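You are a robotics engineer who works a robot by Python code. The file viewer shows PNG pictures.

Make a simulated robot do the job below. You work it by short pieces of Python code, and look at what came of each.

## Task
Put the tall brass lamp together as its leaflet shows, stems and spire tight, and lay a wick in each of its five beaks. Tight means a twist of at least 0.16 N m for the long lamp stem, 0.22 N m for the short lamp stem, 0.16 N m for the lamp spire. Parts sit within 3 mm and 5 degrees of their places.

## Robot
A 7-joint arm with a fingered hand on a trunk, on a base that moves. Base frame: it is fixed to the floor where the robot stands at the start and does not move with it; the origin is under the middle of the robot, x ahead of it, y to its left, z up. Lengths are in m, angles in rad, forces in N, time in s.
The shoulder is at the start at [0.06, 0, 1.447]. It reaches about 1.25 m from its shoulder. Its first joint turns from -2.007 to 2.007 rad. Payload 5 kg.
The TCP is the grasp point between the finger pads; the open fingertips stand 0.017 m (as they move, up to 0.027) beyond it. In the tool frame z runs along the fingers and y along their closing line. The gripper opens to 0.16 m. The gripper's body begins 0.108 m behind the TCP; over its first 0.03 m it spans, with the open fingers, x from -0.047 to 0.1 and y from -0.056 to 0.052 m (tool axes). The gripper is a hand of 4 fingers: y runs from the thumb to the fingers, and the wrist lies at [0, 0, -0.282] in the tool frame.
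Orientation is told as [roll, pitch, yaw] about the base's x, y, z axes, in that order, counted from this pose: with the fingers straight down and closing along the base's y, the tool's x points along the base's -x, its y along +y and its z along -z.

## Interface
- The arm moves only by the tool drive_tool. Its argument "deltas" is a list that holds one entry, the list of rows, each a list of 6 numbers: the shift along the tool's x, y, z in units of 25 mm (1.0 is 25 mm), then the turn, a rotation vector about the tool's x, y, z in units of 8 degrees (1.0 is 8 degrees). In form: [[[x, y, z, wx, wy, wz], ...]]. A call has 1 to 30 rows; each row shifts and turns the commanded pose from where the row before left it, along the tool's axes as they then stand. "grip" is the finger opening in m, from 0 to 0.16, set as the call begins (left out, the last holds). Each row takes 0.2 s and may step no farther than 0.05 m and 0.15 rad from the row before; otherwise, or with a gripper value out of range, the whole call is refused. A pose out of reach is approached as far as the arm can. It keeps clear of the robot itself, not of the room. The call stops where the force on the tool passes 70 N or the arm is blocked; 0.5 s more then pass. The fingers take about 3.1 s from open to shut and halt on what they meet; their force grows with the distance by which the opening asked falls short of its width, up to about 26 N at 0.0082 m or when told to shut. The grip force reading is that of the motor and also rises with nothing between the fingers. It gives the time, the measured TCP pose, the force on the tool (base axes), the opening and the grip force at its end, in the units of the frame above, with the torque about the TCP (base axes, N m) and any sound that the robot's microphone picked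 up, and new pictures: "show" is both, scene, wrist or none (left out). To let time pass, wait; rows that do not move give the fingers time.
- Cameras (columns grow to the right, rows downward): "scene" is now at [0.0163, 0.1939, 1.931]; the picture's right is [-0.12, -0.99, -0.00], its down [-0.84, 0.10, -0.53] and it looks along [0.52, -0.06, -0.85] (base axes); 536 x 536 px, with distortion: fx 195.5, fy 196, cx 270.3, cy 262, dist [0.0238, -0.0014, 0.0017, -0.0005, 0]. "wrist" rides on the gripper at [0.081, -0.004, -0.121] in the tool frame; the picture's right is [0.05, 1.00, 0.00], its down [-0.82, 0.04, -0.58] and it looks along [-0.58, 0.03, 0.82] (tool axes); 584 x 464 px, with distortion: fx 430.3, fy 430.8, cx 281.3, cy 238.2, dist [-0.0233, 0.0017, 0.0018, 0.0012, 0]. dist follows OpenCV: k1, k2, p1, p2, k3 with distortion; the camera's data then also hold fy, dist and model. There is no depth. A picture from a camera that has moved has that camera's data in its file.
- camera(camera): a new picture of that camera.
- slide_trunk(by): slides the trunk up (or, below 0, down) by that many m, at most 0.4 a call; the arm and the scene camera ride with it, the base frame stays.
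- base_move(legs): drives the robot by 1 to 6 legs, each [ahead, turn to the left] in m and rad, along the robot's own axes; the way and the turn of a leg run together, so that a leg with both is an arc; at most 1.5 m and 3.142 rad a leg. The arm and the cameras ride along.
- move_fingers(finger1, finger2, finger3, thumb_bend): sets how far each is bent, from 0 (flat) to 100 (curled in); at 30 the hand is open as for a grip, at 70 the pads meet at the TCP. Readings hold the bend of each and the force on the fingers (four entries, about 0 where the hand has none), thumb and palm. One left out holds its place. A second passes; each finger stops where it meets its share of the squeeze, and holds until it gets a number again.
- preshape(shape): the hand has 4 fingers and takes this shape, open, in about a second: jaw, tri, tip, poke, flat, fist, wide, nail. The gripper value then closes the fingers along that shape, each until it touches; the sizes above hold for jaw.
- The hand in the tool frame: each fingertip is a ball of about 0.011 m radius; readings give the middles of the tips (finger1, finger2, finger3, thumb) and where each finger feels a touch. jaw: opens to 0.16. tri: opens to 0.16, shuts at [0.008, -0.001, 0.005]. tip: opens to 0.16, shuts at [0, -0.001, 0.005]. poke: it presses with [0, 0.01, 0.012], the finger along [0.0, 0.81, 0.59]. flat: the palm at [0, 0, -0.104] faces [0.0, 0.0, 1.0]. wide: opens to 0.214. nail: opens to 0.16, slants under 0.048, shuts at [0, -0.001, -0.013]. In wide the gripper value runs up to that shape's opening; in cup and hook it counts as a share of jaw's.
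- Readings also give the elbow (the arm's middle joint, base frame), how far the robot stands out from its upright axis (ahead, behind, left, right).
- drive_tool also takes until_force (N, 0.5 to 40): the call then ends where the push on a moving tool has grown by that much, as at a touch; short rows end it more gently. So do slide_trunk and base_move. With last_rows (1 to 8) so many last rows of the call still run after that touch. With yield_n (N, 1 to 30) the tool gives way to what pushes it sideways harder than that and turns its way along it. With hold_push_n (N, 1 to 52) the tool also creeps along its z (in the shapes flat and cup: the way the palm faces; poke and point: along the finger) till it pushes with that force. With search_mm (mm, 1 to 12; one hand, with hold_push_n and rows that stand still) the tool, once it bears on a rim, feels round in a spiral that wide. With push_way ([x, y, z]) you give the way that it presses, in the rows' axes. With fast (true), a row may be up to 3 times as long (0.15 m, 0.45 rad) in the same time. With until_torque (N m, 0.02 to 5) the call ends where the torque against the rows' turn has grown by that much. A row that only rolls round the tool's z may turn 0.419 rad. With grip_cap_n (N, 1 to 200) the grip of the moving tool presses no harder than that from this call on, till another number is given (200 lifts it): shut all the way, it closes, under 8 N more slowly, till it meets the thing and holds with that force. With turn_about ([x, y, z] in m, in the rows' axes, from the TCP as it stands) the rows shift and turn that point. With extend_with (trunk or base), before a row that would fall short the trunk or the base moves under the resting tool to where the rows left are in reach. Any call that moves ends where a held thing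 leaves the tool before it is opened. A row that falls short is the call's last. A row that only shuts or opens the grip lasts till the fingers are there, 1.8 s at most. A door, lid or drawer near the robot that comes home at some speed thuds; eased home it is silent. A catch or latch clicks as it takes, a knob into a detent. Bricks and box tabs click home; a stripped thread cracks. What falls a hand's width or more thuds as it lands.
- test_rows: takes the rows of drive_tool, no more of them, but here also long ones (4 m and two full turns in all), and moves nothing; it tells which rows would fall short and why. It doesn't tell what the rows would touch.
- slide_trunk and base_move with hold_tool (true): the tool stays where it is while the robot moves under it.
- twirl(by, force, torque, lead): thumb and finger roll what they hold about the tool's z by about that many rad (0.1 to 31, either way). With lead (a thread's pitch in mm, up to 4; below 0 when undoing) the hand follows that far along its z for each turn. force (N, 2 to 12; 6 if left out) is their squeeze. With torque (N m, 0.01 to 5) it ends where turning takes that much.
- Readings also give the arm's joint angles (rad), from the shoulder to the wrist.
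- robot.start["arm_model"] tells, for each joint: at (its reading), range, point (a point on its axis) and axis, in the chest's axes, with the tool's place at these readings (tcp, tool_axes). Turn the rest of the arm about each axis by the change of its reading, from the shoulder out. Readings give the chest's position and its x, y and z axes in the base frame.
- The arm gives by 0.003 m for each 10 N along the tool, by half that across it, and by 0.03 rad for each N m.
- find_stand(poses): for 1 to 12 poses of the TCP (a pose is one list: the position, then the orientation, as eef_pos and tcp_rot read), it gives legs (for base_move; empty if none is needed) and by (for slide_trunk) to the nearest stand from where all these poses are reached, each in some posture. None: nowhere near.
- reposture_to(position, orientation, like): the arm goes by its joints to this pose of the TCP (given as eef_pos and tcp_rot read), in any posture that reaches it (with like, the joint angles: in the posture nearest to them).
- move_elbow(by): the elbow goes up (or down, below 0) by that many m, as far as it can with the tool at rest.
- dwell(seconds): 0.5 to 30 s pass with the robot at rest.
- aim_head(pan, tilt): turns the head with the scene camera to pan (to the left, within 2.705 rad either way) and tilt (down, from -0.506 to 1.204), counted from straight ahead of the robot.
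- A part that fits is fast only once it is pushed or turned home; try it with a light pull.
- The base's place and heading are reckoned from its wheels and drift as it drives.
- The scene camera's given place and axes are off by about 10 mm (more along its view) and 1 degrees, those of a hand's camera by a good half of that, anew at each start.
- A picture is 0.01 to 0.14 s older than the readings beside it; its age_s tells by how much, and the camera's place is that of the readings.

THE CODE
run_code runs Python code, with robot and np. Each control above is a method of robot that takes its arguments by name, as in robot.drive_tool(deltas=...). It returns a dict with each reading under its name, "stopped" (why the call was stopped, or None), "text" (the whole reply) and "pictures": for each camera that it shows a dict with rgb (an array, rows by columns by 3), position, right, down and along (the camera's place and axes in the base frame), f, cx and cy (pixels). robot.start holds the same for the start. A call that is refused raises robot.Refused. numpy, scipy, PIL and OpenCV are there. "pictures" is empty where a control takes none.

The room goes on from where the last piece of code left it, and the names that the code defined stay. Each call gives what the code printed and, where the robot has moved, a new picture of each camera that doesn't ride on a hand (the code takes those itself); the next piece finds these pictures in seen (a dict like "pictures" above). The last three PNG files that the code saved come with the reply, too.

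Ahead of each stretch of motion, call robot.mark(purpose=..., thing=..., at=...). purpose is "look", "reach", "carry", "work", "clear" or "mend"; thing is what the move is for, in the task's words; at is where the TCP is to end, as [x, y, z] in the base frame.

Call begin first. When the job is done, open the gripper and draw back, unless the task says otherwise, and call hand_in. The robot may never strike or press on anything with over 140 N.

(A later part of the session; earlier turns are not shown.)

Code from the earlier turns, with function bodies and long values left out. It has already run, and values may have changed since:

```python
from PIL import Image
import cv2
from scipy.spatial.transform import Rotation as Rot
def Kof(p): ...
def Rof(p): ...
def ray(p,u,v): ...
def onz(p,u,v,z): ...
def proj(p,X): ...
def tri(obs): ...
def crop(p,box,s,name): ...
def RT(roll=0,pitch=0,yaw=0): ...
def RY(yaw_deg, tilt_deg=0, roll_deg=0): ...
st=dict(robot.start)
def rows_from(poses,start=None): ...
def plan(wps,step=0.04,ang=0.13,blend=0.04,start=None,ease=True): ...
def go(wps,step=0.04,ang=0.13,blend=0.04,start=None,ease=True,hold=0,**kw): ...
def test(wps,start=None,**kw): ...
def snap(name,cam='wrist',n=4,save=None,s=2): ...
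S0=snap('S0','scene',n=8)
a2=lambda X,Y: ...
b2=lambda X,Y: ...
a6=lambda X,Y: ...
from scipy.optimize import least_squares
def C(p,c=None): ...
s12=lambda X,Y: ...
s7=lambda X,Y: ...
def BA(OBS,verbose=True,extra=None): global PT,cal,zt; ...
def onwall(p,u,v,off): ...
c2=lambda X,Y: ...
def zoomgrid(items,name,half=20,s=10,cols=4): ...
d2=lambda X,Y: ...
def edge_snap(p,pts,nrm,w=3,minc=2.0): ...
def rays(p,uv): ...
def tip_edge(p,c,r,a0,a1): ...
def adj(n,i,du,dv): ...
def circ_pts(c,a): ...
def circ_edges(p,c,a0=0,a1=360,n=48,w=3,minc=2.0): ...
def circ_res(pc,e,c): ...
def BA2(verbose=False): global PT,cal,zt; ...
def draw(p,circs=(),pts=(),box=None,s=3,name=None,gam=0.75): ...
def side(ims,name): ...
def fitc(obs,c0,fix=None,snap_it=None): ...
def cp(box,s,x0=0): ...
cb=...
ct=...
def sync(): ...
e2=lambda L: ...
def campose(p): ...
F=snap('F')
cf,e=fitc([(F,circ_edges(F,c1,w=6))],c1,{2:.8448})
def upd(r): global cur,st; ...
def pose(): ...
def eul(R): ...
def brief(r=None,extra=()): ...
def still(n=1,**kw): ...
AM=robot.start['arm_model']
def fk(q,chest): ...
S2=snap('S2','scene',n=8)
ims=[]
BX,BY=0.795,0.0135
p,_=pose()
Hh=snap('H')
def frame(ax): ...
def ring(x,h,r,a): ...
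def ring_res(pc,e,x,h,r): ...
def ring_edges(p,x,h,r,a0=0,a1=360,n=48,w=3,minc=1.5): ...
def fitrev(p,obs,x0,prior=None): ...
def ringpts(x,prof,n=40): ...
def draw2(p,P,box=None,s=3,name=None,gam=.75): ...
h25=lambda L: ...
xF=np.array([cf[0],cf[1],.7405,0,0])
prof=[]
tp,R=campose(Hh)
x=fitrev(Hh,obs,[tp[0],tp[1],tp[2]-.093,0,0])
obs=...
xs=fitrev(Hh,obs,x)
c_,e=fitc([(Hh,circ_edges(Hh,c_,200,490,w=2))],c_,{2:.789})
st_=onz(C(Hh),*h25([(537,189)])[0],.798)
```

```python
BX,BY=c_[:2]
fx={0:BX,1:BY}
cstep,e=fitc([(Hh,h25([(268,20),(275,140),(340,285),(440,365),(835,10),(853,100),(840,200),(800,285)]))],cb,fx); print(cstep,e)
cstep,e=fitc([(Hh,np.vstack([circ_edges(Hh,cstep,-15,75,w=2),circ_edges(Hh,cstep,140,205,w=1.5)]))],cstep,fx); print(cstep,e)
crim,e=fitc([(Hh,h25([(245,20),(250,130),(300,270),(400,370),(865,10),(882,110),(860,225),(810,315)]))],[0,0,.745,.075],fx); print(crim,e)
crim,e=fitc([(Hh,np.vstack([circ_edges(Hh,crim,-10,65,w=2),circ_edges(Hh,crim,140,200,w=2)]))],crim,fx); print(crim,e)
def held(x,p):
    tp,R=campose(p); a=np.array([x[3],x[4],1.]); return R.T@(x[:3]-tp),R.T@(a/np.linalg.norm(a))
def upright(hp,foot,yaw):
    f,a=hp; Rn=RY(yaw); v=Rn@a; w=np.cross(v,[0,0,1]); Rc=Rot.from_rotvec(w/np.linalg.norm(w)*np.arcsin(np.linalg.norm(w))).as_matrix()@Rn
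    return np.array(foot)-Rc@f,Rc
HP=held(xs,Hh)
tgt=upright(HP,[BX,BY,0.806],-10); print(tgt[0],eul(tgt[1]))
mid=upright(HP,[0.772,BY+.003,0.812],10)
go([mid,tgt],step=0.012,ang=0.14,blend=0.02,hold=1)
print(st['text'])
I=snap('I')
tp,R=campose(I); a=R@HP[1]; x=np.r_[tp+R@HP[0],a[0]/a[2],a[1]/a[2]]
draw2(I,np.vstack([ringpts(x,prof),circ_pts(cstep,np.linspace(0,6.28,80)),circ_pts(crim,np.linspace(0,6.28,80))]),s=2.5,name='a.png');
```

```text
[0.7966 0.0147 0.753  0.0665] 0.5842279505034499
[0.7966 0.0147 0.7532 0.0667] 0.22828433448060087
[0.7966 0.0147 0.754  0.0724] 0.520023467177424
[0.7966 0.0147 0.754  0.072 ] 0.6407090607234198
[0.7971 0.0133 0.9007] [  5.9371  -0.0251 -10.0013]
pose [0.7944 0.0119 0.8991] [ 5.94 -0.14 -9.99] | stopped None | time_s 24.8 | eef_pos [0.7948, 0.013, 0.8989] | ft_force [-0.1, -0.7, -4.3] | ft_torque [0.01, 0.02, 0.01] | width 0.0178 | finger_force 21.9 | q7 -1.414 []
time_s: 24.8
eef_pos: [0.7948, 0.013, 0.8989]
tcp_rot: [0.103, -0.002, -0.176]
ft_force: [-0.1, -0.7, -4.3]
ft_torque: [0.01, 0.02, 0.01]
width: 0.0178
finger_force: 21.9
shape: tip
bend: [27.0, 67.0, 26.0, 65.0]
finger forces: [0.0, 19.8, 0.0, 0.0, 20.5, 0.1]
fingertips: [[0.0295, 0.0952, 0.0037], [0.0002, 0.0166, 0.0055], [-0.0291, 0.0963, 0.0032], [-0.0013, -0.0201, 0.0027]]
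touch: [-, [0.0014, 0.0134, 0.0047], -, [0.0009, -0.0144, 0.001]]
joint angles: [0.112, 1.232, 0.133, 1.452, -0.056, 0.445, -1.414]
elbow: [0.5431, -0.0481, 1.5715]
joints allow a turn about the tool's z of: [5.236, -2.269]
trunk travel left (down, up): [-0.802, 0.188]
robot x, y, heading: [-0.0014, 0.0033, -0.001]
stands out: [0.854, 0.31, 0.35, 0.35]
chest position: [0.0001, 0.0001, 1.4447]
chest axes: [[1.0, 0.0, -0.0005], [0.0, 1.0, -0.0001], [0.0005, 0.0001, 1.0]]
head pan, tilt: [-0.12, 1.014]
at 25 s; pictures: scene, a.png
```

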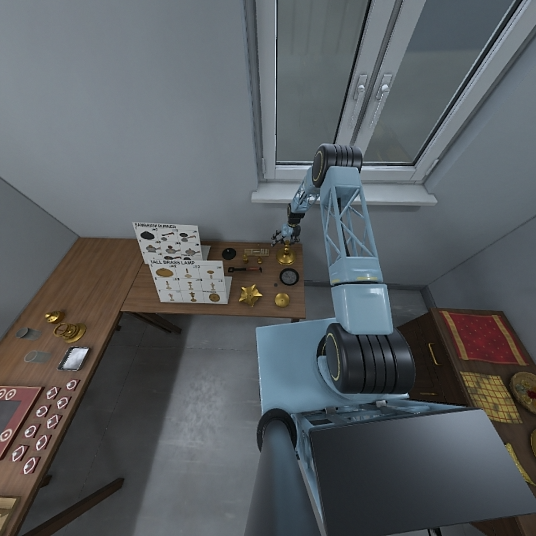

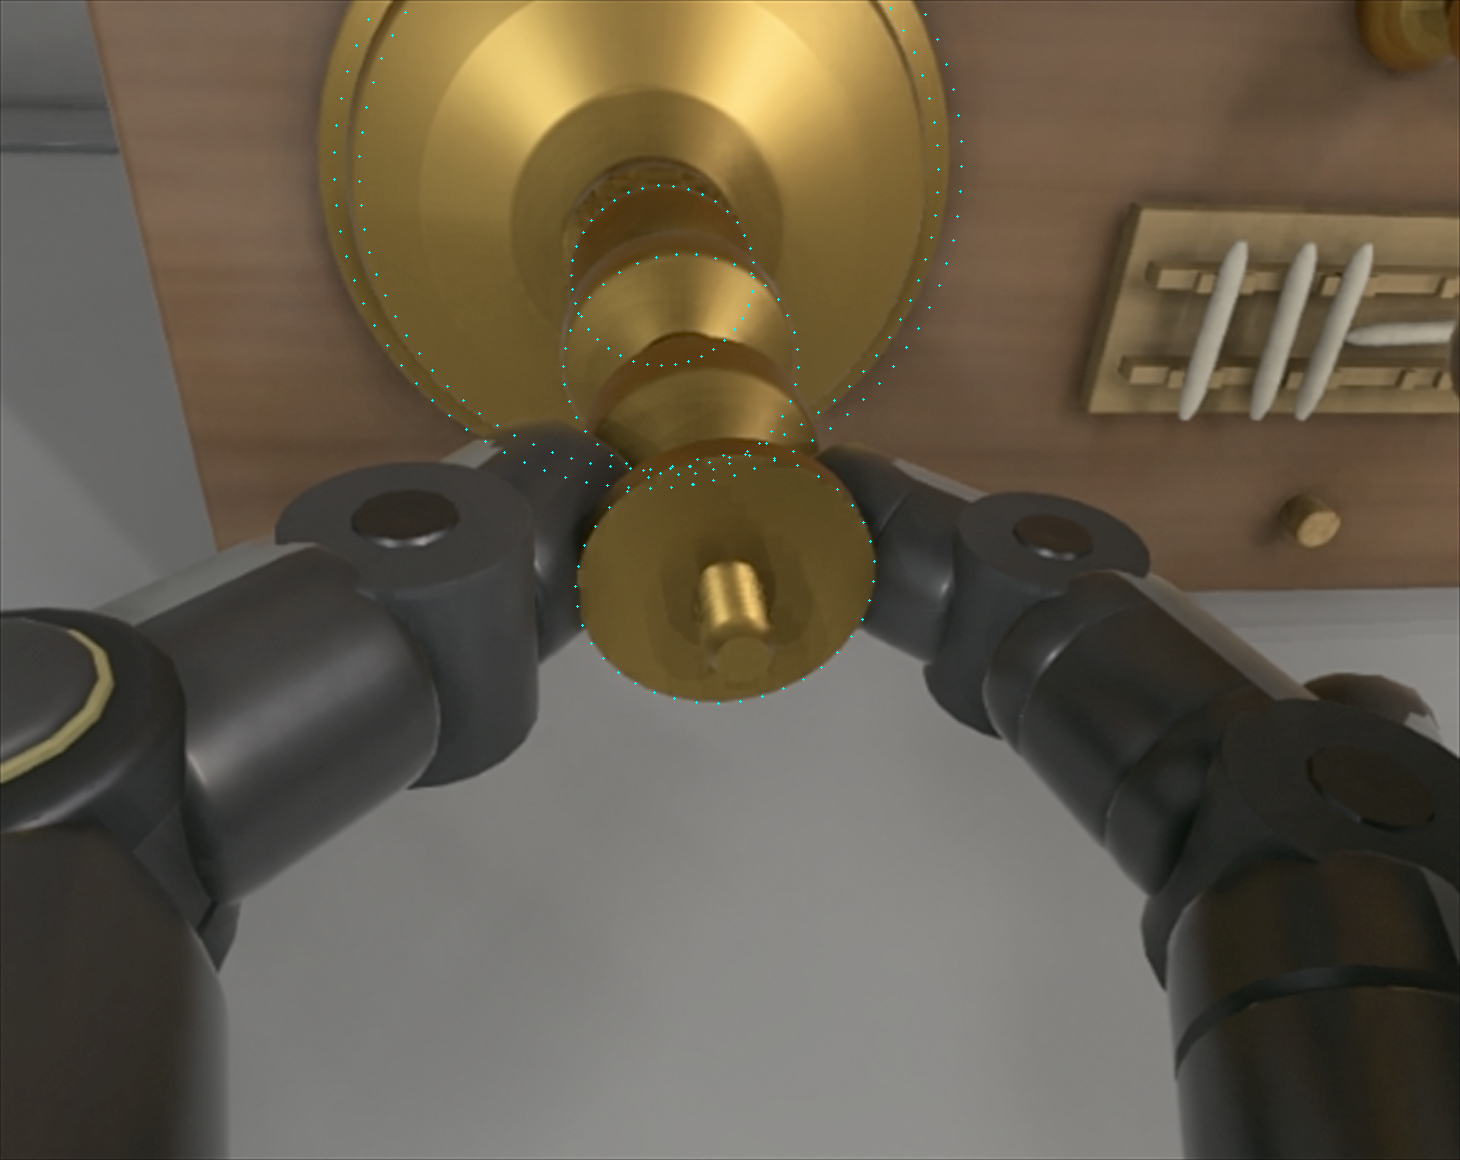

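```python
def rect(p,z,cxy,half=0.085,s=5000,name=None):
    n=int(2*half*s); g=(np.arange(n)-n/2+.5)/s
    X,Y=np.meshgrid(g,g); P=np.c_[cxy[0]-Y.ravel(),cxy[1]-X.ravel(),np.full(n*n,z)]
    pc=C(p); c=(P-pc['position'])@Rof(pc); xn=c[:,0]/c[:,2]; yn=c[:,1]/c[:,2]; k1,k2,p1,p2,_=pc['dist']; r2=xn*xn+yn*yn; rd=1+k1*r2+k2*r2*r2
    u=pc['f']*(xn*rd+2*p1*xn*yn+p2*(r2+2*xn*xn))+pc['cx']; v=pc['fy']*(yn*rd+p1*(r2+2*yn*yn)+2*p2*xn*yn)+pc['cy']
    t=cv2.remap(p['rgb'],u.reshape(n,n).astype(np.float32),v.reshape(n,n).astype(np.float32),cv2.INTER_CUBIC)
    t=np.clip((t/255.)**.75*270,0,255).astype(np.uint8)
    if name: Image.fromarray(t).save(name)
    return t
ptsI=dict(cone=h25([(512,220),(550,130),(650,88),(745,122),(782,215)]),dome=h25([(420,200),(455,75),(530,10)]),step=h25([(352,150),(380,30),(922,150),(895,40),(905,290)]),rim=h25([(319,160),(345,15),(360,320),(948,150),(915,15),(920,300)]))
ptsH=dict(cone=h25([(688,150),(660,60),(600,18),(545,8),(416,150),(450,50)]),dome=h25([(779,130),(765,50),(735,5)]),step=h25([(850,100),(833,10),(838,200),(805,275)]),rim=h25([(245,20),(250,130),(300,270),(400,370),(865,10),(882,110),(860,225),(810,315)]))
ptsD=dict(cone=[(42,12),(40,27)],dome=[(84,15),(81,45)])
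init=dict(cone=(.776,.029),dome=(.766,.049),step=(.7555,.066),rim=(.745,.075))
E_={}
for n in init:
    E_[n]=[]
    for p,pts in ((Hh,ptsH),(I,ptsI)):
        E_[n].append(np.array(pts[n]))
def fb(x,E_):
    o=[]
    for i,n in enumerate(init):
        z,r=x[2+2*i:4+2*i]
        o+=list(circ_res(C(Hh),E_[n][0],np.array([BX,BY,z,r]))); o+=list(circ_res(C(I),E_[n][1],np.array([x[0],x[1],z,r])))
        o.append((z-init[n][0])/.005)
    return np.array(o)
s=least_squares(fb,[BX,BY]+[v for n in init for v in init[n]],args=(E_,),x_scale=.001,loss='soft_l1',f_scale=.5); print(s.x,np.abs(s.fun).mean())
BR={n:s.x[2+2*i:4+2*i] for i,n in enumerate(init)}; bI=s.x[:2]
cc=[bI[0],bI[1],.789,.019]
print('foot',x[:3],'offset',bI-x[:2])
draw(I,[[*bI,*BR[n]] for n in BR]+[cc],box=(120,0,390,170),s=6,name='a.png');
```

```text
[0.795  0.012  0.7713 0.0294 0.767  0.049  0.7536 0.0658 0.7525 0.0726] 0.6557713837229587
foot [0.7941 0.0132 0.8044] offset [ 0.0009 -0.0012]
at 25 s; pictures: a.png
```

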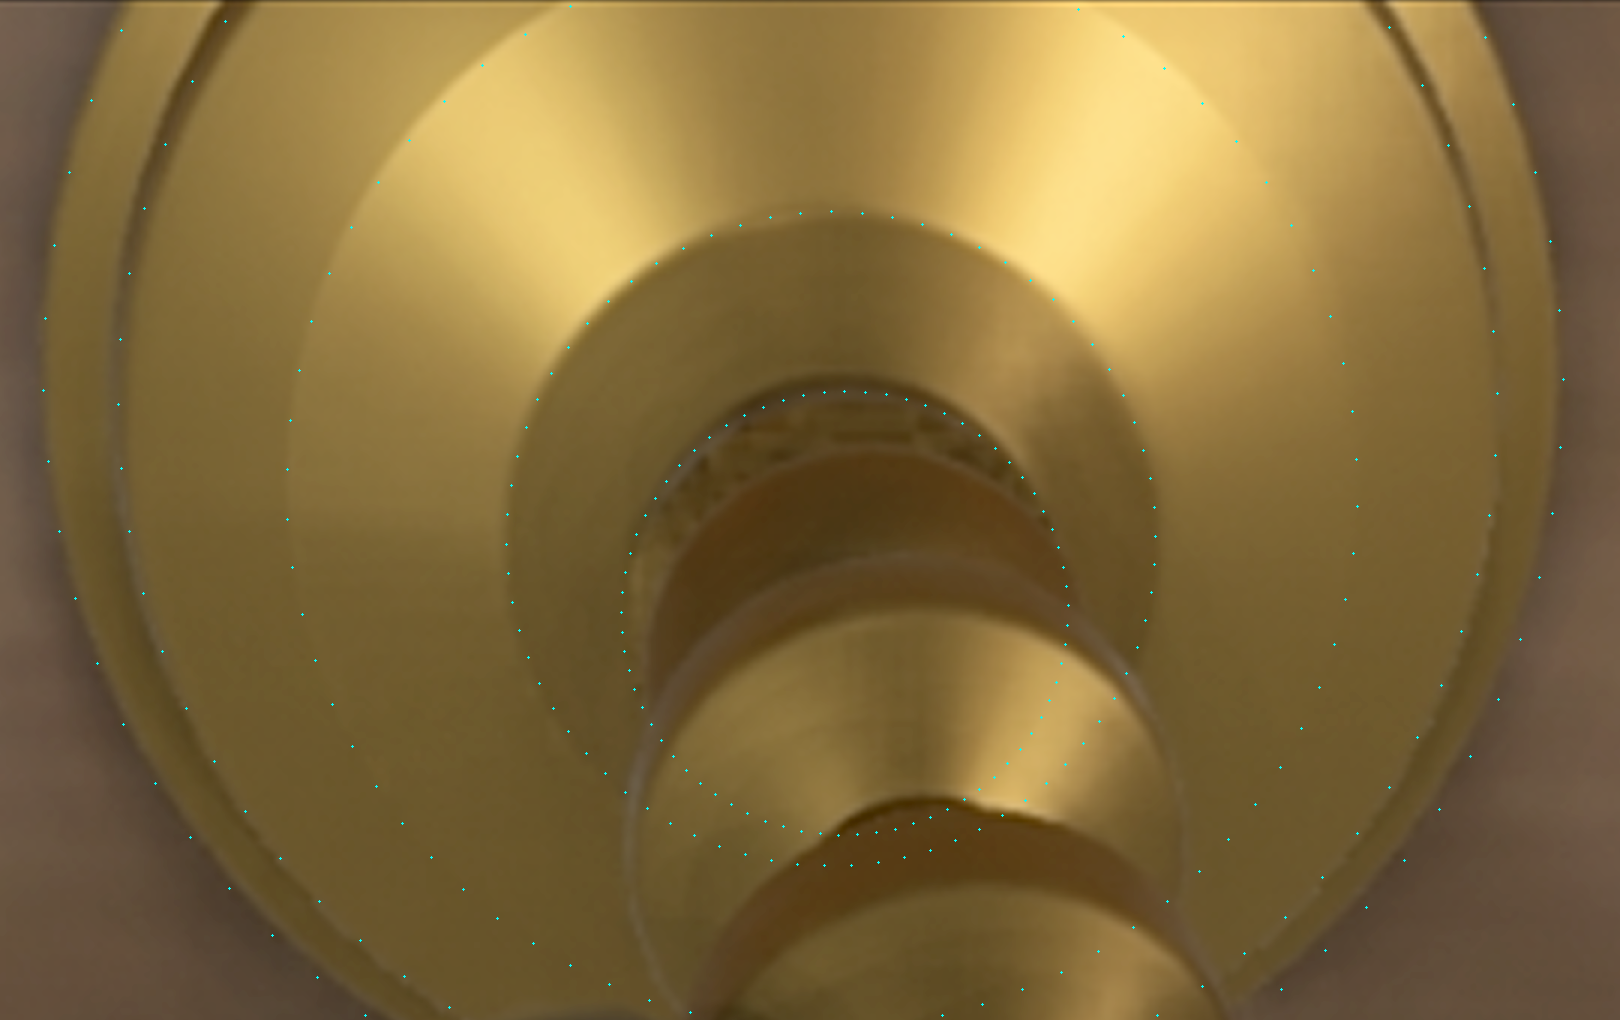

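```python
cur=campose(I); p,R=pose(); d=np.r_[bI-x[:2],0]
go([(p+d+[0,0,-.003],R),(p+d+[0,0,-.016],R)],step=0.002,blend=0,ease=False,until_force=4)
print(st['text'])
J=snap('J')
tp,R=campose(J); a=R@HP[1]; x=np.r_[tp+R@HP[0],a[0]/a[2],a[1]/a[2]]; print(x)
draw2(J,np.vstack([ringpts(x,prof),circ_pts(cc,np.linspace(0,6.28,40))]),box=(120,0,390,300),s=4,name='a.png');
```

```text
pose [0.7962 0.0126 0.8906] [ 5.93 -0.11 -9.94] | stopped stopped in row 6: the force on the tool changed by as much as was asked; the commanded pose now lies on the row's line, as far along as the tool got | time_s 26.6 | eef_pos [0.7962, 0.0122, 0.8901] | ft_force [2.6, 0.7, -4.4] | ft_torque [-0.03, -0.03, -0.01] | width 0.0178 | finger_force 21.9 | q7 -1.415 []
time_s: 26.6
eef_pos: [0.7962, 0.0122, 0.8901]
tcp_rot: [0.103, -0.003, -0.171]
ft_force: [2.6, 0.7, -4.4]
ft_torque: [-0.03, -0.03, -0.01]
width: 0.0178
finger_force: 21.9
shape: tip
bend: [27.0, 67.0, 26.0, 65.0]
finger forces: [0.1, 20.5, 0.0, 0.0, 21.4, 0.0]
fingertips: [[0.0295, 0.0952, 0.0037], [0.0002, 0.0166, 0.0055], [-0.0291, 0.0963, 0.0032], [-0.0013, -0.0201, 0.0027]]
touch: [-, [0.0008, 0.0137, 0.0049], -, [0.0002, -0.013, 0.0018]]
joint angles: [0.113, 1.25, 0.134, 1.44, -0.058, 0.442, -1.415]
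elbow: [0.5445, -0.0479, 1.5621]
joints allow a turn about the tool's z of: [5.236, -2.269]
trunk travel left (down, up): [-0.8, 0.19]
robot x, y, heading: [-0.0014, 0.0033, -0.001]
stands out: [0.855, 0.31, 0.35, 0.35]
chest position: [0.0001, 0.0, 1.4447]
chest axes: [[1.0, -0.0001, -0.0005], [0.0001, 1.0, 0.0], [0.0005, 0.0, 1.0]]
head pan, tilt: [-0.12, 1.014]
stopped in row 6: the force on the tool changed by as much as was asked; the commanded pose now lies on the row's line, as far along as the tool got
[ 0.7958  0.014   0.7959 -0.0015  0.0004]
at 27 s; pictures: scene, a.png
```

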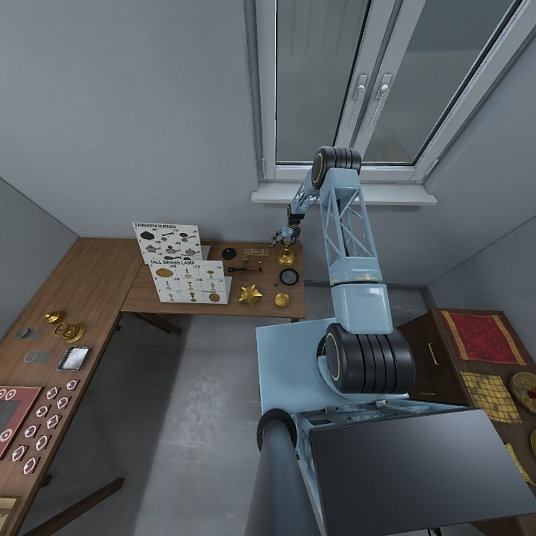

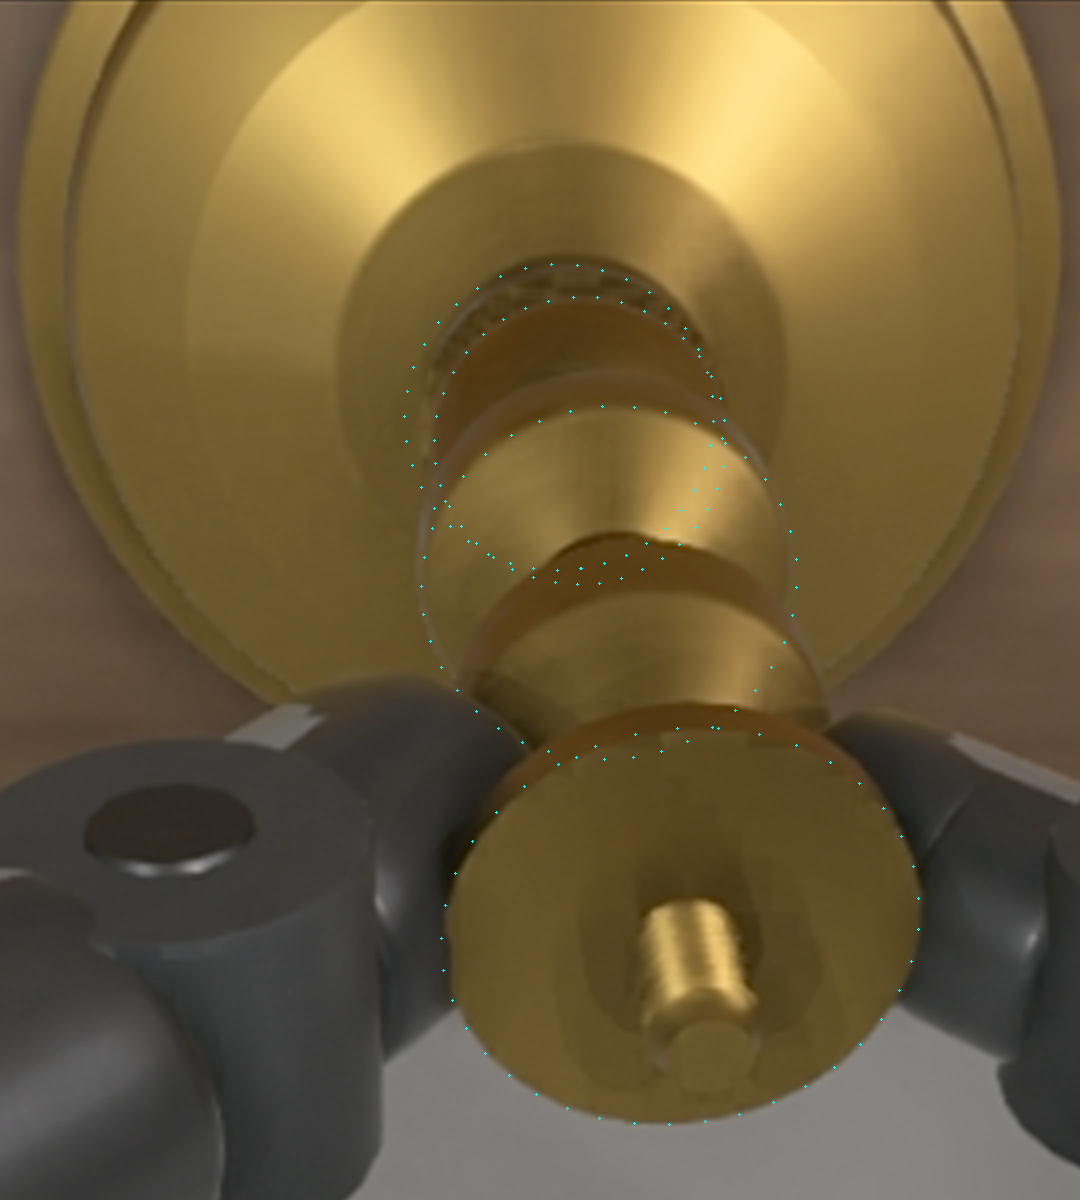

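```python
robot.mark(purpose='work',thing='long lamp stem',at=[0.796,0.0125,0.884])
p,R=pose(); down=(R.T@np.array([0,0,-1.])).tolist()
rows=rows_from([(p+[0.0006,0,0],R)])+[[0.]*6]*5
r=upd(robot.drive_tool(deltas=[rows],hold_push_n=2,push_way=down)); brief(); print(r['text'])
J=snap('J')
tp,R=campose(J); a=R@HP[1]; x=np.r_[tp+R@HP[0],a[0]/a[2],a[1]/a[2]]; print(x)
draw2(J,np.vstack([ringpts(x,prof)]),box=(120,0,390,300),s=4,name='a.png');
```

```text
pose [0.7963 0.0126 0.8906] [ 5.95 -0.06 -9.91] | stopped None | time_s 27.9 | eef_pos [0.7963, 0.0122, 0.89] | ft_force [-0.1, -1.3, -3.2] | ft_torque [0.02, 0.03, 0.03] | width 0.0179 | finger_force 21.7 | q7 -1.417 []
time_s: 27.9
eef_pos: [0.7963, 0.0122, 0.89]
tcp_rot: [0.103, -0.001, -0.171]
ft_force: [-0.1, -1.3, -3.2]
mean force: [0.43, -0.49, -3.06]
ft_torque: [0.02, 0.03, 0.03]
width: 0.0179
finger_force: 21.7
shape: tip
bend: [27.0, 67.0, 26.0, 65.0]
finger forces: [0.0, 20.5, 0.0, 0.1, 22.1, 0.0]
fingertips: [[0.0295, 0.0952, 0.0037], [0.0002, 0.0166, 0.0055], [-0.0291, 0.0963, 0.0032], [-0.0013, -0.0201, 0.0027]]
touch: [-, [0.0015, 0.0136, 0.005], -, [-0.0004, -0.0141, 0.0006]]
joint angles: [0.113, 1.25, 0.134, 1.436, -0.059, 0.445, -1.417]
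elbow: [0.5445, -0.0479, 1.5621]
joints allow a turn about the tool's z of: [5.236, -2.269]
trunk travel left (down, up): [-0.8, 0.19]
robot x, y, heading: [-0.0014, 0.0033, -0.001]
stands out: [0.855, 0.31, 0.35, 0.35]
chest position: [-0.0003, 0.0, 1.4447]
chest axes: [[1.0, 0.0, -0.0003], [0.0, 1.0, 0.0], [0.0003, 0.0, 1.0]]
head pan, tilt: [-0.12, 1.014]
[ 0.7958  0.014   0.7959 -0.0006 -0.0001]
at 28 s; pictures: scene, a.png
```

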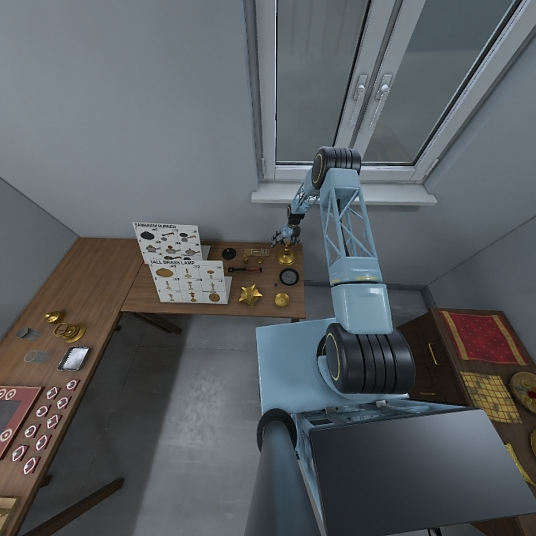

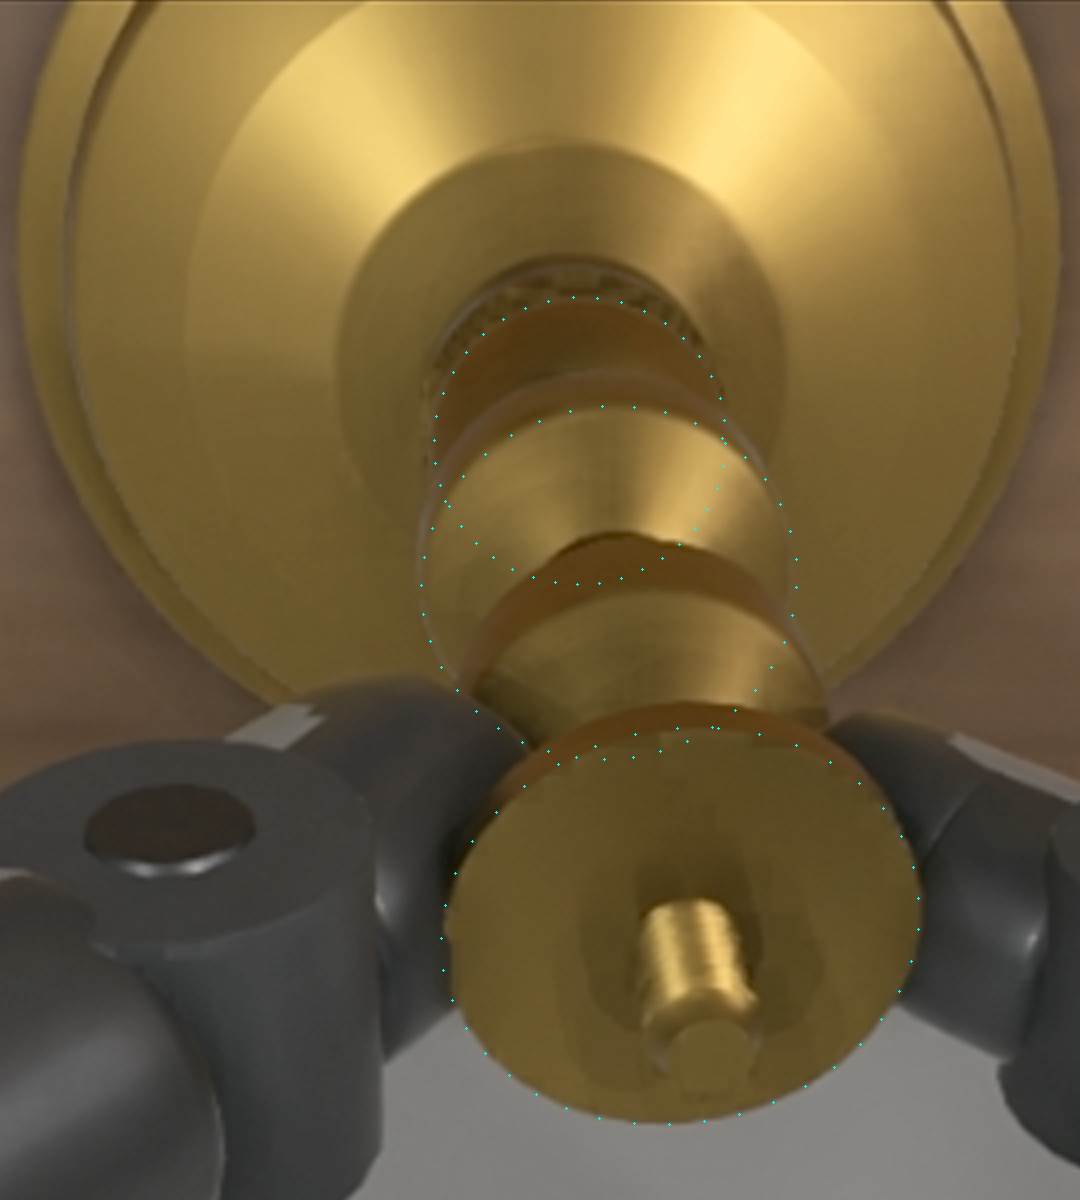

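```python
def wrist_turn(ang,hp,per=0.14,**kw):
    n=int(np.ceil(abs(ang)/per)); w=(-hp[1]*ang/n/np.radians(8)).tolist()
    if 'hold_push_n' in kw: kw['push_way']=(-hp[1]).tolist()
    r=upd(robot.drive_tool(deltas=[[[0.,0.,0.]+w]*n],turn_about=[float(v) for v in hp[0]],**kw)); brief(); return r
r=wrist_turn(np.radians(160),HP,hold_push_n=6,until_torque=0.2); print(r['text'])
K=snap('K')
tp,R=campose(K); a=R@HP[1]; x=np.r_[tp+R@HP[0],a[0]/a[2],a[1]/a[2]]; print(x)
draw2(K,np.vstack([ringpts(x,prof)]),s=2.5,name='a.png');
```

```text
pose [0.793  0.0142 0.8892] [   6.17   -0.02 -170.38] | stopped None | time_s 32.4 | eef_pos [0.7919, 0.0145, 0.8893] | ft_force [-5.0, -1.5, 0.6] | ft_torque [-0.07, 0.01, 0.01] | width 0.0179 | finger_force 22.2 | q7 0.895 []
time_s: 32.4
eef_pos: [0.7919, 0.0145, 0.8893]
tcp_rot: [0.108, -0.002, -2.975]
ft_force: [-5.0, -1.5, 0.6]
ft_torque: [-0.07, 0.01, 0.01]
width: 0.0179
finger_force: 22.2
shape: tip
bend: [27.0, 67.0, 27.0, 65.0]
finger forces: [0.0, 22.8, 0.0, 0.0, 23.5, 0.1]
fingertips: [[0.0295, 0.0952, 0.0037], [0.0004, 0.0183, 0.0067], [-0.0301, 0.0948, 0.0047], [-0.0013, -0.0201, 0.0027]]
touch: [-, [0.0007, 0.0141, 0.0065], -, [-0.0007, -0.014, 0.0015]]
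joint angles: [-0.438, 1.356, -0.576, 1.438, 0.894, 0.6, 0.895]
elbow: [0.5154, 0.1876, 1.5157]
joints allow a turn about the tool's z of: [2.269, -5.236]
trunk travel left (down, up): [-0.8, 0.19]
robot x, y, heading: [-0.0014, 0.0033, -0.001]
stands out: [0.896, 0.31, 0.35, 0.35]
chest position: [0.001, 0.0014, 1.4448]
chest axes: [[1.0, -0.0001, 0.0001], [0.0001, 1.0, 0.0], [-0.0001, 0.0, 1.0]]
head pan, tilt: [-0.12, 1.014]
[ 0.7941  0.0128  0.7945 -0.0008  0.004 ]
at 32 s; pictures: scene, a.png
```

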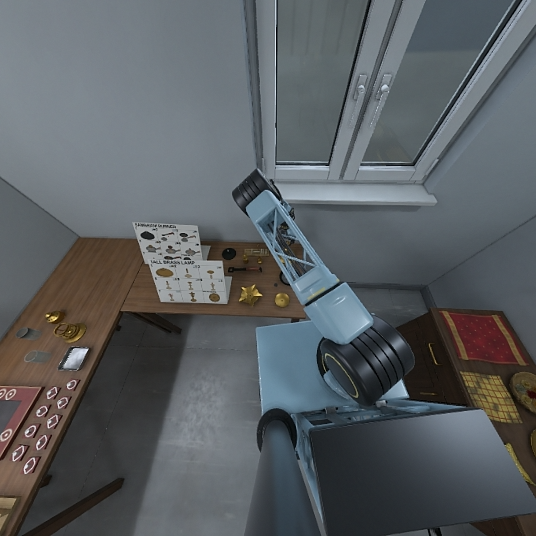

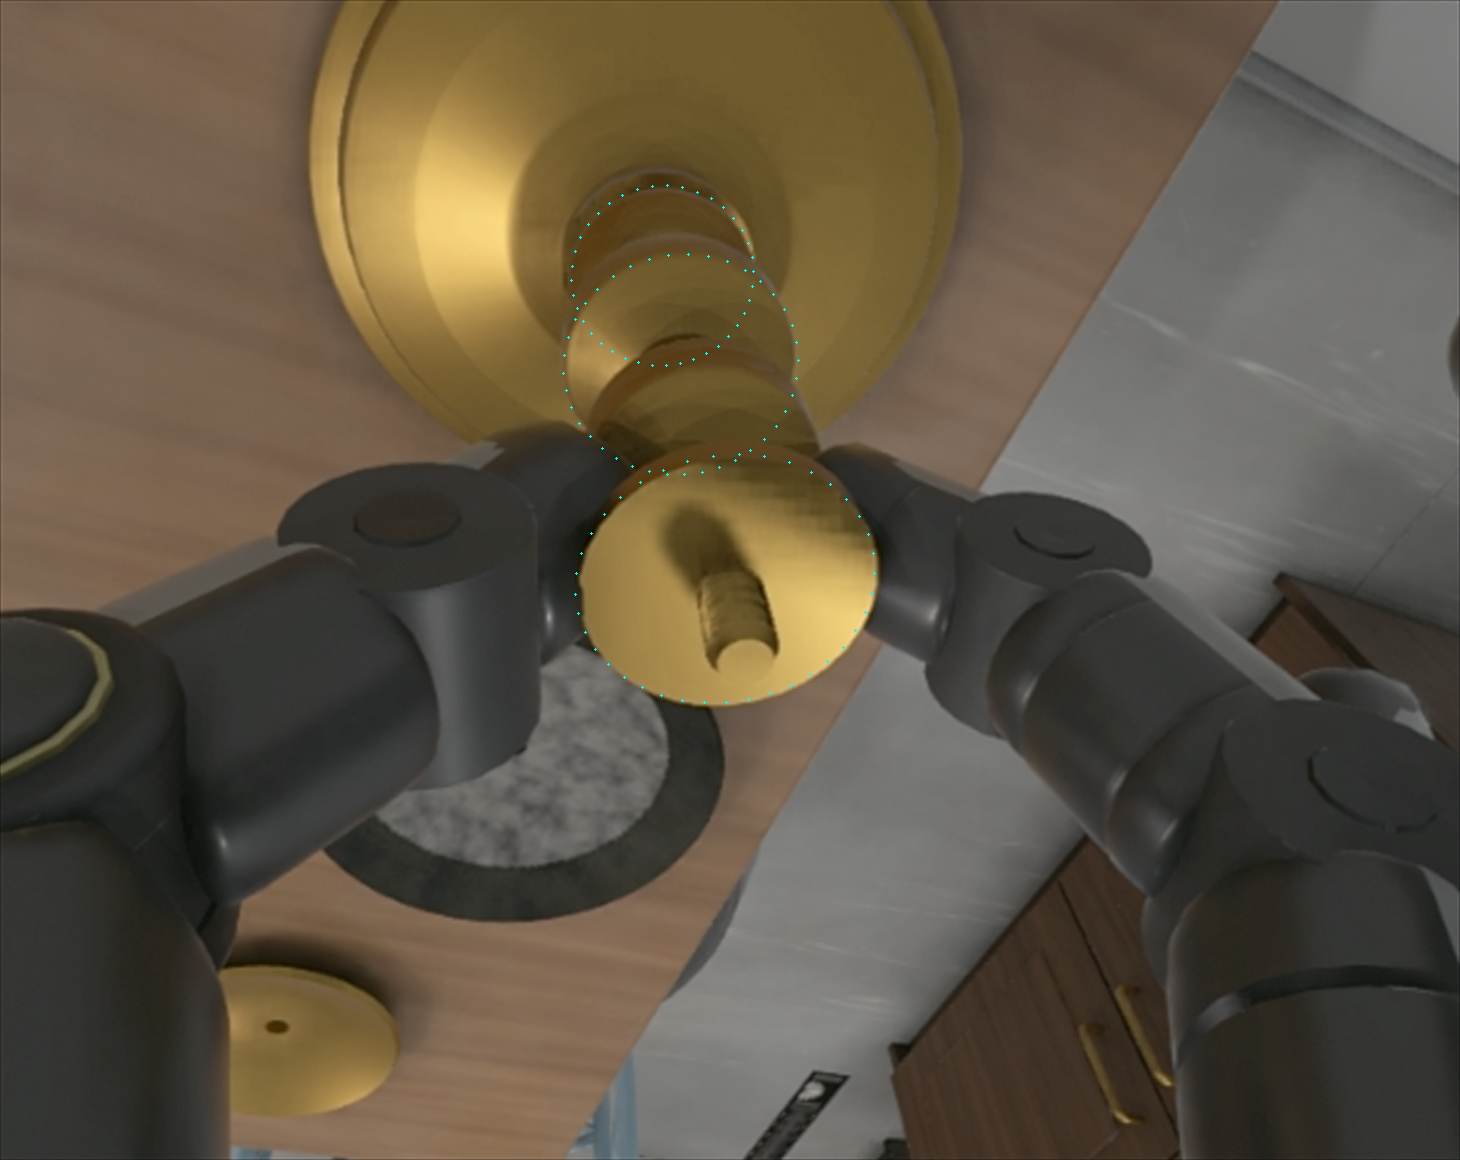

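```python
def fit_base(p,c0,z0=0):
    # base axis and height offset from the dome's rings in picture p
    x=np.array([c0[0],c0[1],z0])
    for it,w in enumerate((5,2.5,2)):
        Es={n:circ_edges(p,[x[0],x[1],BR[n][0]+x[2],BR[n][1]],n=120,w=w if n!='step' else min(w,2.5),minc=2.5) for n in ('rim',)}
        s=least_squares(lambda x:np.concatenate([circ_res(C(p),Es[n],np.array([x[0],x[1],BR[n][0]+x[2],BR[n][1]])) for n in Es]),x,x_scale=.001,loss='cauchy',f_scale=.4); x=s.x
    return x
def fit_long(p,x0):
    x=x0
    for w in (4,2):
        obs=[(*prof[2],ring_edges(p,x,*prof[2],w=w))]
        xx=fitrev(p,obs,x,prior=lambda x:x[3:]/.002); x=xx
    return x
print('base',fit_base(K,(BX,BY))); xk=fit_long(K,x)
print('base J',fit_base(J,(BX,BY))); xj=fit_long(J,np.array([0.7958,0.014,0.7959,0,0]))
p,R=pose(); go([(p+[-.001,0,0],R)])
r=upd(robot.twirl(by=6.3,force=8,torque=0.12,lead=1.5)); brief(); print(r['text'])
L=snap('L'); print('base',fit_base(L,(BX,BY))); xl=fit_long(L,xk-[0,0,.0015,0,0])
draw2(L,np.vstack([ringpts(xl,prof)]),s=2.5,name='a.png');
```

```text
base [ 0.7951  0.0138 -0.0028]
fit [ 0.7938  0.0127  0.7946  0.     -0.0001] tilt deg [ 0.   -0.01] res 0.14 sd [0.0002 0.0001 0.0002 0.001  0.001 ]
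fit [ 0.7938  0.0127  0.7946  0.     -0.0001] tilt deg [ 0. -0.] res 0.1 sd [0.0002 0.0001 0.0002 0.001  0.001 ]
base J [ 0.7944  0.0133 -0.0019]
fit [0.7961 0.0142 0.7954 0.0002 0.0001] tilt deg [0.01 0.  ] res 0.13 sd [0.0002 0.0001 0.0002 0.001  0.001 ]
fit [0.7961 0.0142 0.7954 0.0001 0.0001] tilt deg [0.01 0.  ] res 0.15 sd [0.0002 0.0001 0.0002 0.001  0.001 ]
pose [0.793  0.0143 0.8892] [   6.22    0.04 -170.35] | stopped None | time_s 32.6 | eef_pos [0.7919, 0.0145, 0.8892] | ft_force [-4.3, -1.9, 2.7] | ft_torque [-0.02, 0.02, 0.02] | width 0.0179 | finger_force 21.7 | q7 0.895 []
pose [0.7949 0.0151 0.8894] [   7.3     0.33 -171.23] | stopped None | time_s 60.5 | eef_pos [0.794, 0.0149, 0.8884] | ft_force [-0.7, -0.1, -0.9] | ft_torque [0.0, 0.03, -0.01] | width 0.026 | finger_force 0.0 | q7 1.094 []
time_s: 60.5
eef_pos: [0.794, 0.0149, 0.8884]
tcp_rot: [0.125, 0.006, -2.987]
ft_force: [-0.7, -0.1, -0.9]
mean force: [-0.3, 0.4, -0.98]
ft_torque: [0.0, 0.03, -0.01]
width: 0.026
finger_force: 0.0
shape: tip
bend: [26.0, 64.0, 27.0, 64.0]
finger forces: [0.0, 0.2, 0.0, 0.0, 0.1, 0.0]
fingertips: [[0.03, 0.096, 0.0055], [-0.0003, 0.0237, 0.0062], [-0.0304, 0.0945, 0.0041], [0.0002, -0.0231, 0.0036]]
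joint angles: [-0.351, 1.304, -0.424, 1.442, 0.616, 0.504, 1.094]
elbow: [0.5266, 0.1513, 1.5359]
trunk travel left (down, up): [-0.8, 0.19]
robot x, y, heading: [-0.0014, 0.0033, -0.001]
stands out: [0.896, 0.31, 0.35, 0.35]
chest position: [0.0014, 0.0015, 1.4448]
chest axes: [[1.0, 0.0, -0.0002], [0.0, 1.0, -0.0001], [0.0002, 0.0001, 1.0]]
head pan, tilt: [-0.12, 1.014]
fingers rolled: 6.301
strokes: 4
base [ 0.7955  0.0145 -0.0023]
fit [ 0.7945  0.0136  0.7938 -0.     -0.0002] tilt deg [-0.   -0.01] res 0.12 sd [0.0002 0.0001 0.0002 0.001  0.001 ]
fit [ 0.7945  0.0135  0.7938 -0.     -0.0001] tilt deg [-0. -0.] res 0.1 sd [0.0002 0.0001 0.0002 0.001  0.001 ]
at 61 s; pictures: scene, a.png
```

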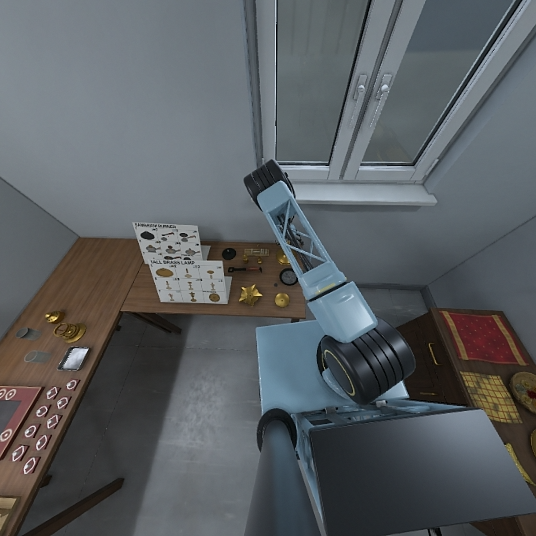

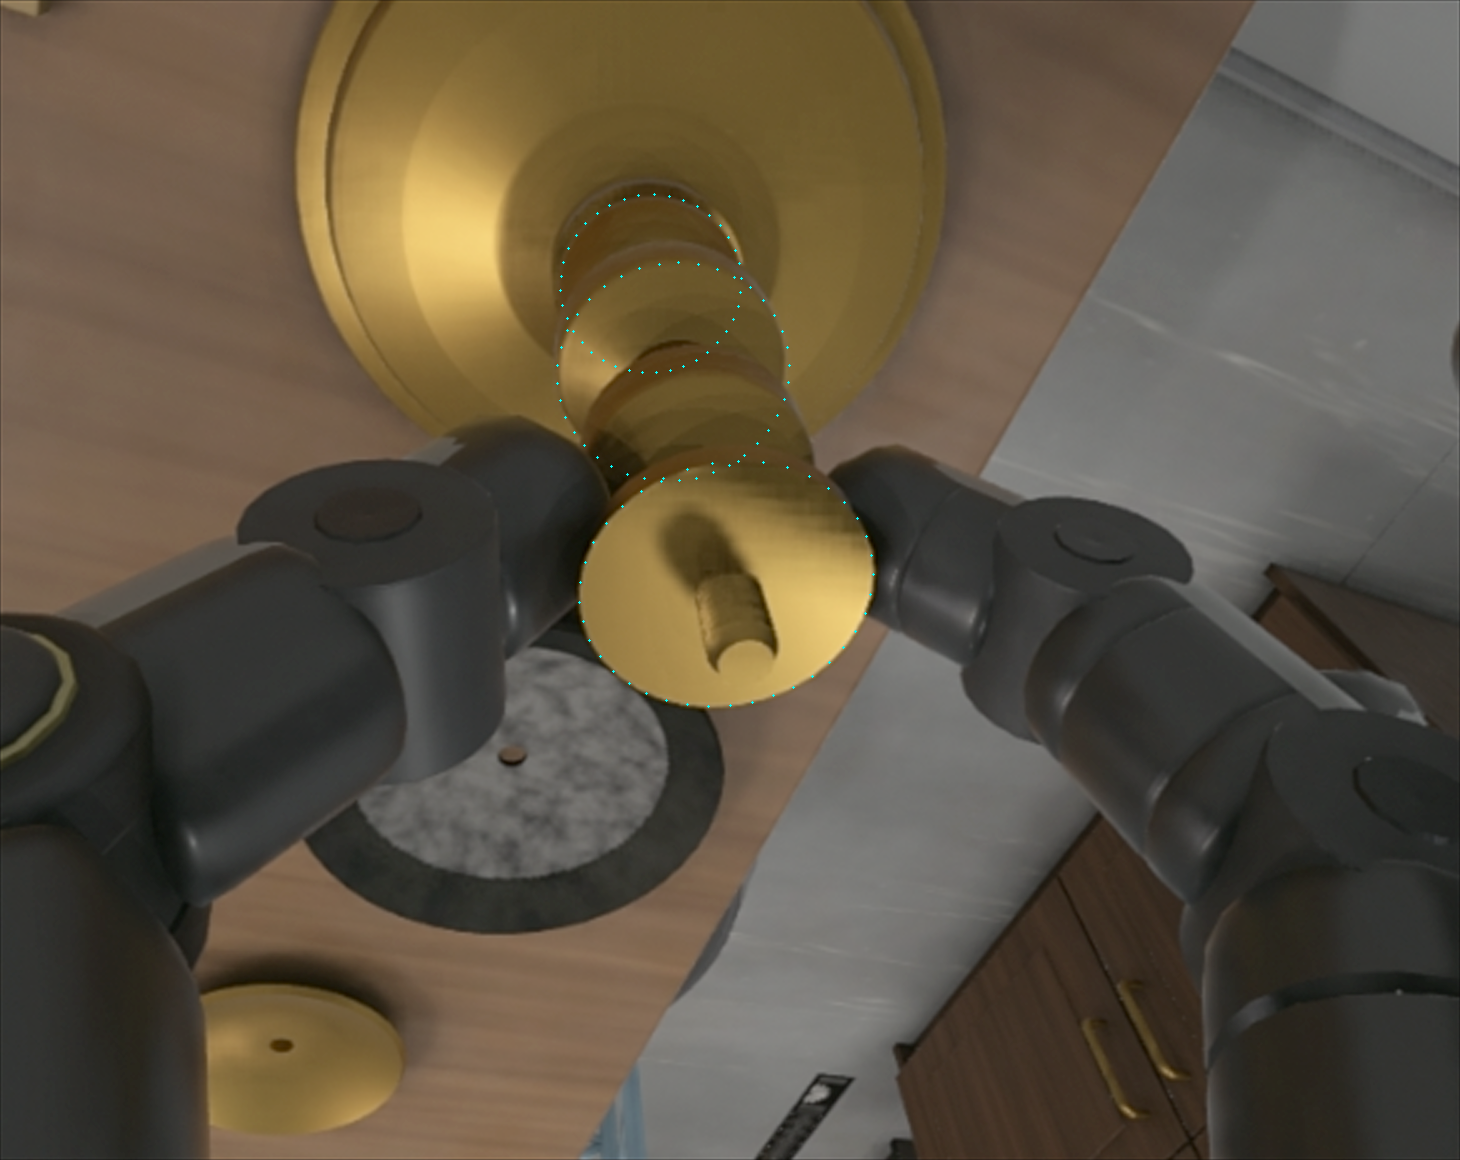

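```python
r=still(1,grip=0.044); print(r['fingertips'],r['bend'])
L2=snap('L2')
for pts in ([(1243,72),(1459,190)],[(1230,50),(1459,172)]):
    for u,v in h25(pts): print(onz(C(L),u,v,0),onz(C(L),u,v,.07))
for u,v in h25([(1200,590),(1450,586)]): print('table back',onz(C(I),u,v,.74))
for u,v in h25([(1,152),(115,152),(1,103),(108,103)]): print('baseboard',onz(C(I),u,v,0),onz(C(I),u,v,.07))
```

```text
pose [0.7949 0.0152 0.8894] [   7.3     0.33 -171.23] | stopped None | time_s 61.6 | eef_pos [0.794, 0.015, 0.8884] | ft_force [1.2, 0.8, 0.2] | ft_torque [-0.03, 0.01, 0.03] | width 0.0451 | finger_force 0.1 | q7 1.094 []
[[0.03, 0.119, -0.0094], [-0.0003, 0.0334, 0.0051], [-0.0298, 0.1246, -0.0143], [0.0001, -0.0337, 0.0036]] [5.0, 59.0, 2.0, 59.0]
[ 0.8304 -0.5954  0.    ] [ 0.8325 -0.5506  0.07  ]
[ 0.7784 -0.8769  0.    ] [ 0.7841 -0.8123  0.07  ]
[ 0.8446 -0.574   0.    ] [ 0.8457 -0.5307  0.07  ]
[ 0.7939 -0.8659  0.    ] [ 0.7985 -0.8021  0.07  ]
table back [0.9431 0.1732 0.74  ]
table back [0.9577 0.2618 0.74  ]
baseboard [ 0.877  -0.5126  0.    ] [ 0.8664 -0.4764  0.07  ]
baseboard [ 0.8912 -0.4199  0.    ] [ 0.8795 -0.3901  0.07  ]
baseboard [ 0.8403 -0.4948  0.    ] [ 0.8322 -0.4598  0.07  ]
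baseboard [ 0.853  -0.4096  0.    ] [ 0.844  -0.3806  0.07  ]
at 62 s; pictures: scene
```

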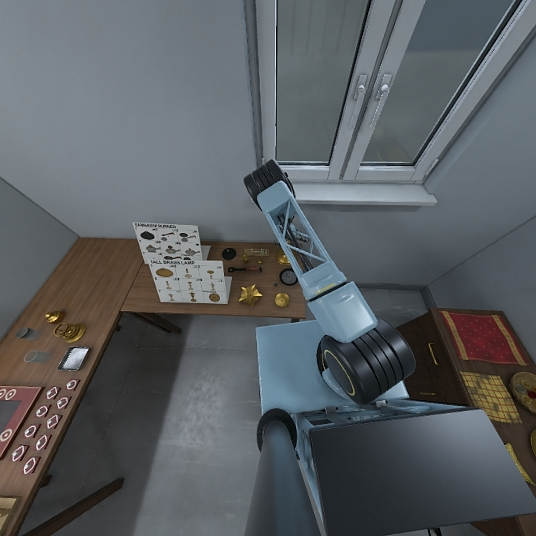

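```python
def roll_rows(ang,per=0.40,ease=True):
    # ang>0: clockwise seen from above (screws in)
    if ease and abs(ang)>2*per:
        n=int(np.ceil(abs(ang)/per-1)); w=np.r_[.5,np.ones(n),.5]
    else: w=np.ones(int(np.ceil(abs(ang)/per)))
    return [[0.,0.,0.,0.,0.,float(a/np.radians(8))] for a in w/w.sum()*ang]
xl=fit_long(L2,xl)
r=upd(robot.preshape(shape='jaw')); brief()
tgt=np.array([xl[0],xl[1],xl[2]+.1043-.002+.0045]); print(tgt)
y0=eul(cur[1])[2]
rows=rows_from([(tgt,RY(y0))])+roll_rows(-np.radians(95-y0))
print(robot.test_rows(deltas=[rows])['text'])
r=upd(robot.drive_tool(deltas=[rows],grip=0.046)); brief(); print(r['text'])
M=snap('M'); xl=fit_long(M,xl); tp,R=campose(M); print('disc in tool',R.T@(xl[:3]+[0,0,.1023]-tp))
draw2(M,np.vstack([ringpts(xl,prof)]),s=2,name='a.png');
```

```text
fit [ 0.7944  0.0135  0.7936 -0.0001  0.    ] tilt deg [-0.01  0.  ] res 0.12 sd [0.0002 0.0001 0.0002 0.001  0.001 ]
fit [ 0.7943  0.0135  0.7935 -0.0001  0.0001] tilt deg [-0.01  0.01] res 0.13 sd [0.0002 0.0001 0.0002 0.001  0.001 ]
pose [0.7949 0.0151 0.8894] [   7.28    0.33 -171.23] | stopped None | time_s 62.5 | eef_pos [0.7939, 0.015, 0.8884] | ft_force [0.2, 0.1, 0.5] | ft_torque [0.0, 0.0, 0.03] | width 0.1598 | finger_force 0.1 | q7 1.094 []
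[0.7943 0.0135 0.9003]
every row is in reach
fingertips at the last pose, as now bent (base frame): [[0.704, -0.025, 0.894], [0.706, 0.005, 0.893], [0.699, 0.035, 0.894], [0.881, 0.02, 0.894]]
pose [0.7942 0.0128 0.8997] [ 0.29  0.27 94.93] | stopped None | time_s 65.9 | eef_pos [0.7944, 0.012, 0.8989] | ft_force [-0.5, 0.2, 0.1] | ft_torque [0.01, 0.04, 0.01] | width 0.046 | finger_force 0.1 | q7 -2.569 []
time_s: 65.9
eef_pos: [0.7944, 0.012, 0.8989]
tcp_rot: [0.005, 0.003, 1.657]
ft_force: [-0.5, 0.2, 0.1]
ft_torque: [0.01, 0.04, 0.01]
width: 0.046
finger_force: 0.1
shape: jaw
bend: [59.0, 59.0, 59.0, 58.0]
finger forces: [0.0, 0.0, 0.1, 0.0, 0.0, 0.1]
fingertips: [[0.0293, 0.0323, 0.0057], [-0.0004, 0.0335, 0.006], [-0.0304, 0.0327, 0.0063], [0.0003, -0.0363, 0.0046]]
joint angles: [0.342, 1.33, 0.553, 1.433, -0.97, 0.672, -2.569]
elbow: [0.5321, -0.1453, 1.5305]
joints allow a turn about the tool's z of: [6.283, -0.524]
trunk travel left (down, up): [-0.8, 0.19]
robot x, y, heading: [-0.0014, 0.0033, -0.001]
stands out: [0.881, 0.31, 0.35, 0.35]
chest position: [0.0015, 0.0011, 1.4448]
chest axes: [[1.0, 0.0, -0.0002], [0.0, 1.0, 0.0002], [0.0002, -0.0002, 1.0]]
head pan, tilt: [-0.12, 1.014]
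fit [ 0.7943  0.0151  0.7934 -0.0001  0.    ] tilt deg [-0.  0.] res 0.06 sd [0.0001 0.0002 0.0002 0.001  0.001 ]
fit [ 0.7943  0.0151  0.7934 -0.0001 -0.0001] tilt deg [-0.01 -0.  ] res 0.07 sd [0.0001 0.0002 0.0002 0.001  0.001 ]
disc in tool [-0.0022 -0.0003  0.004 ]
at 66 s; pictures: scene, a.png
```

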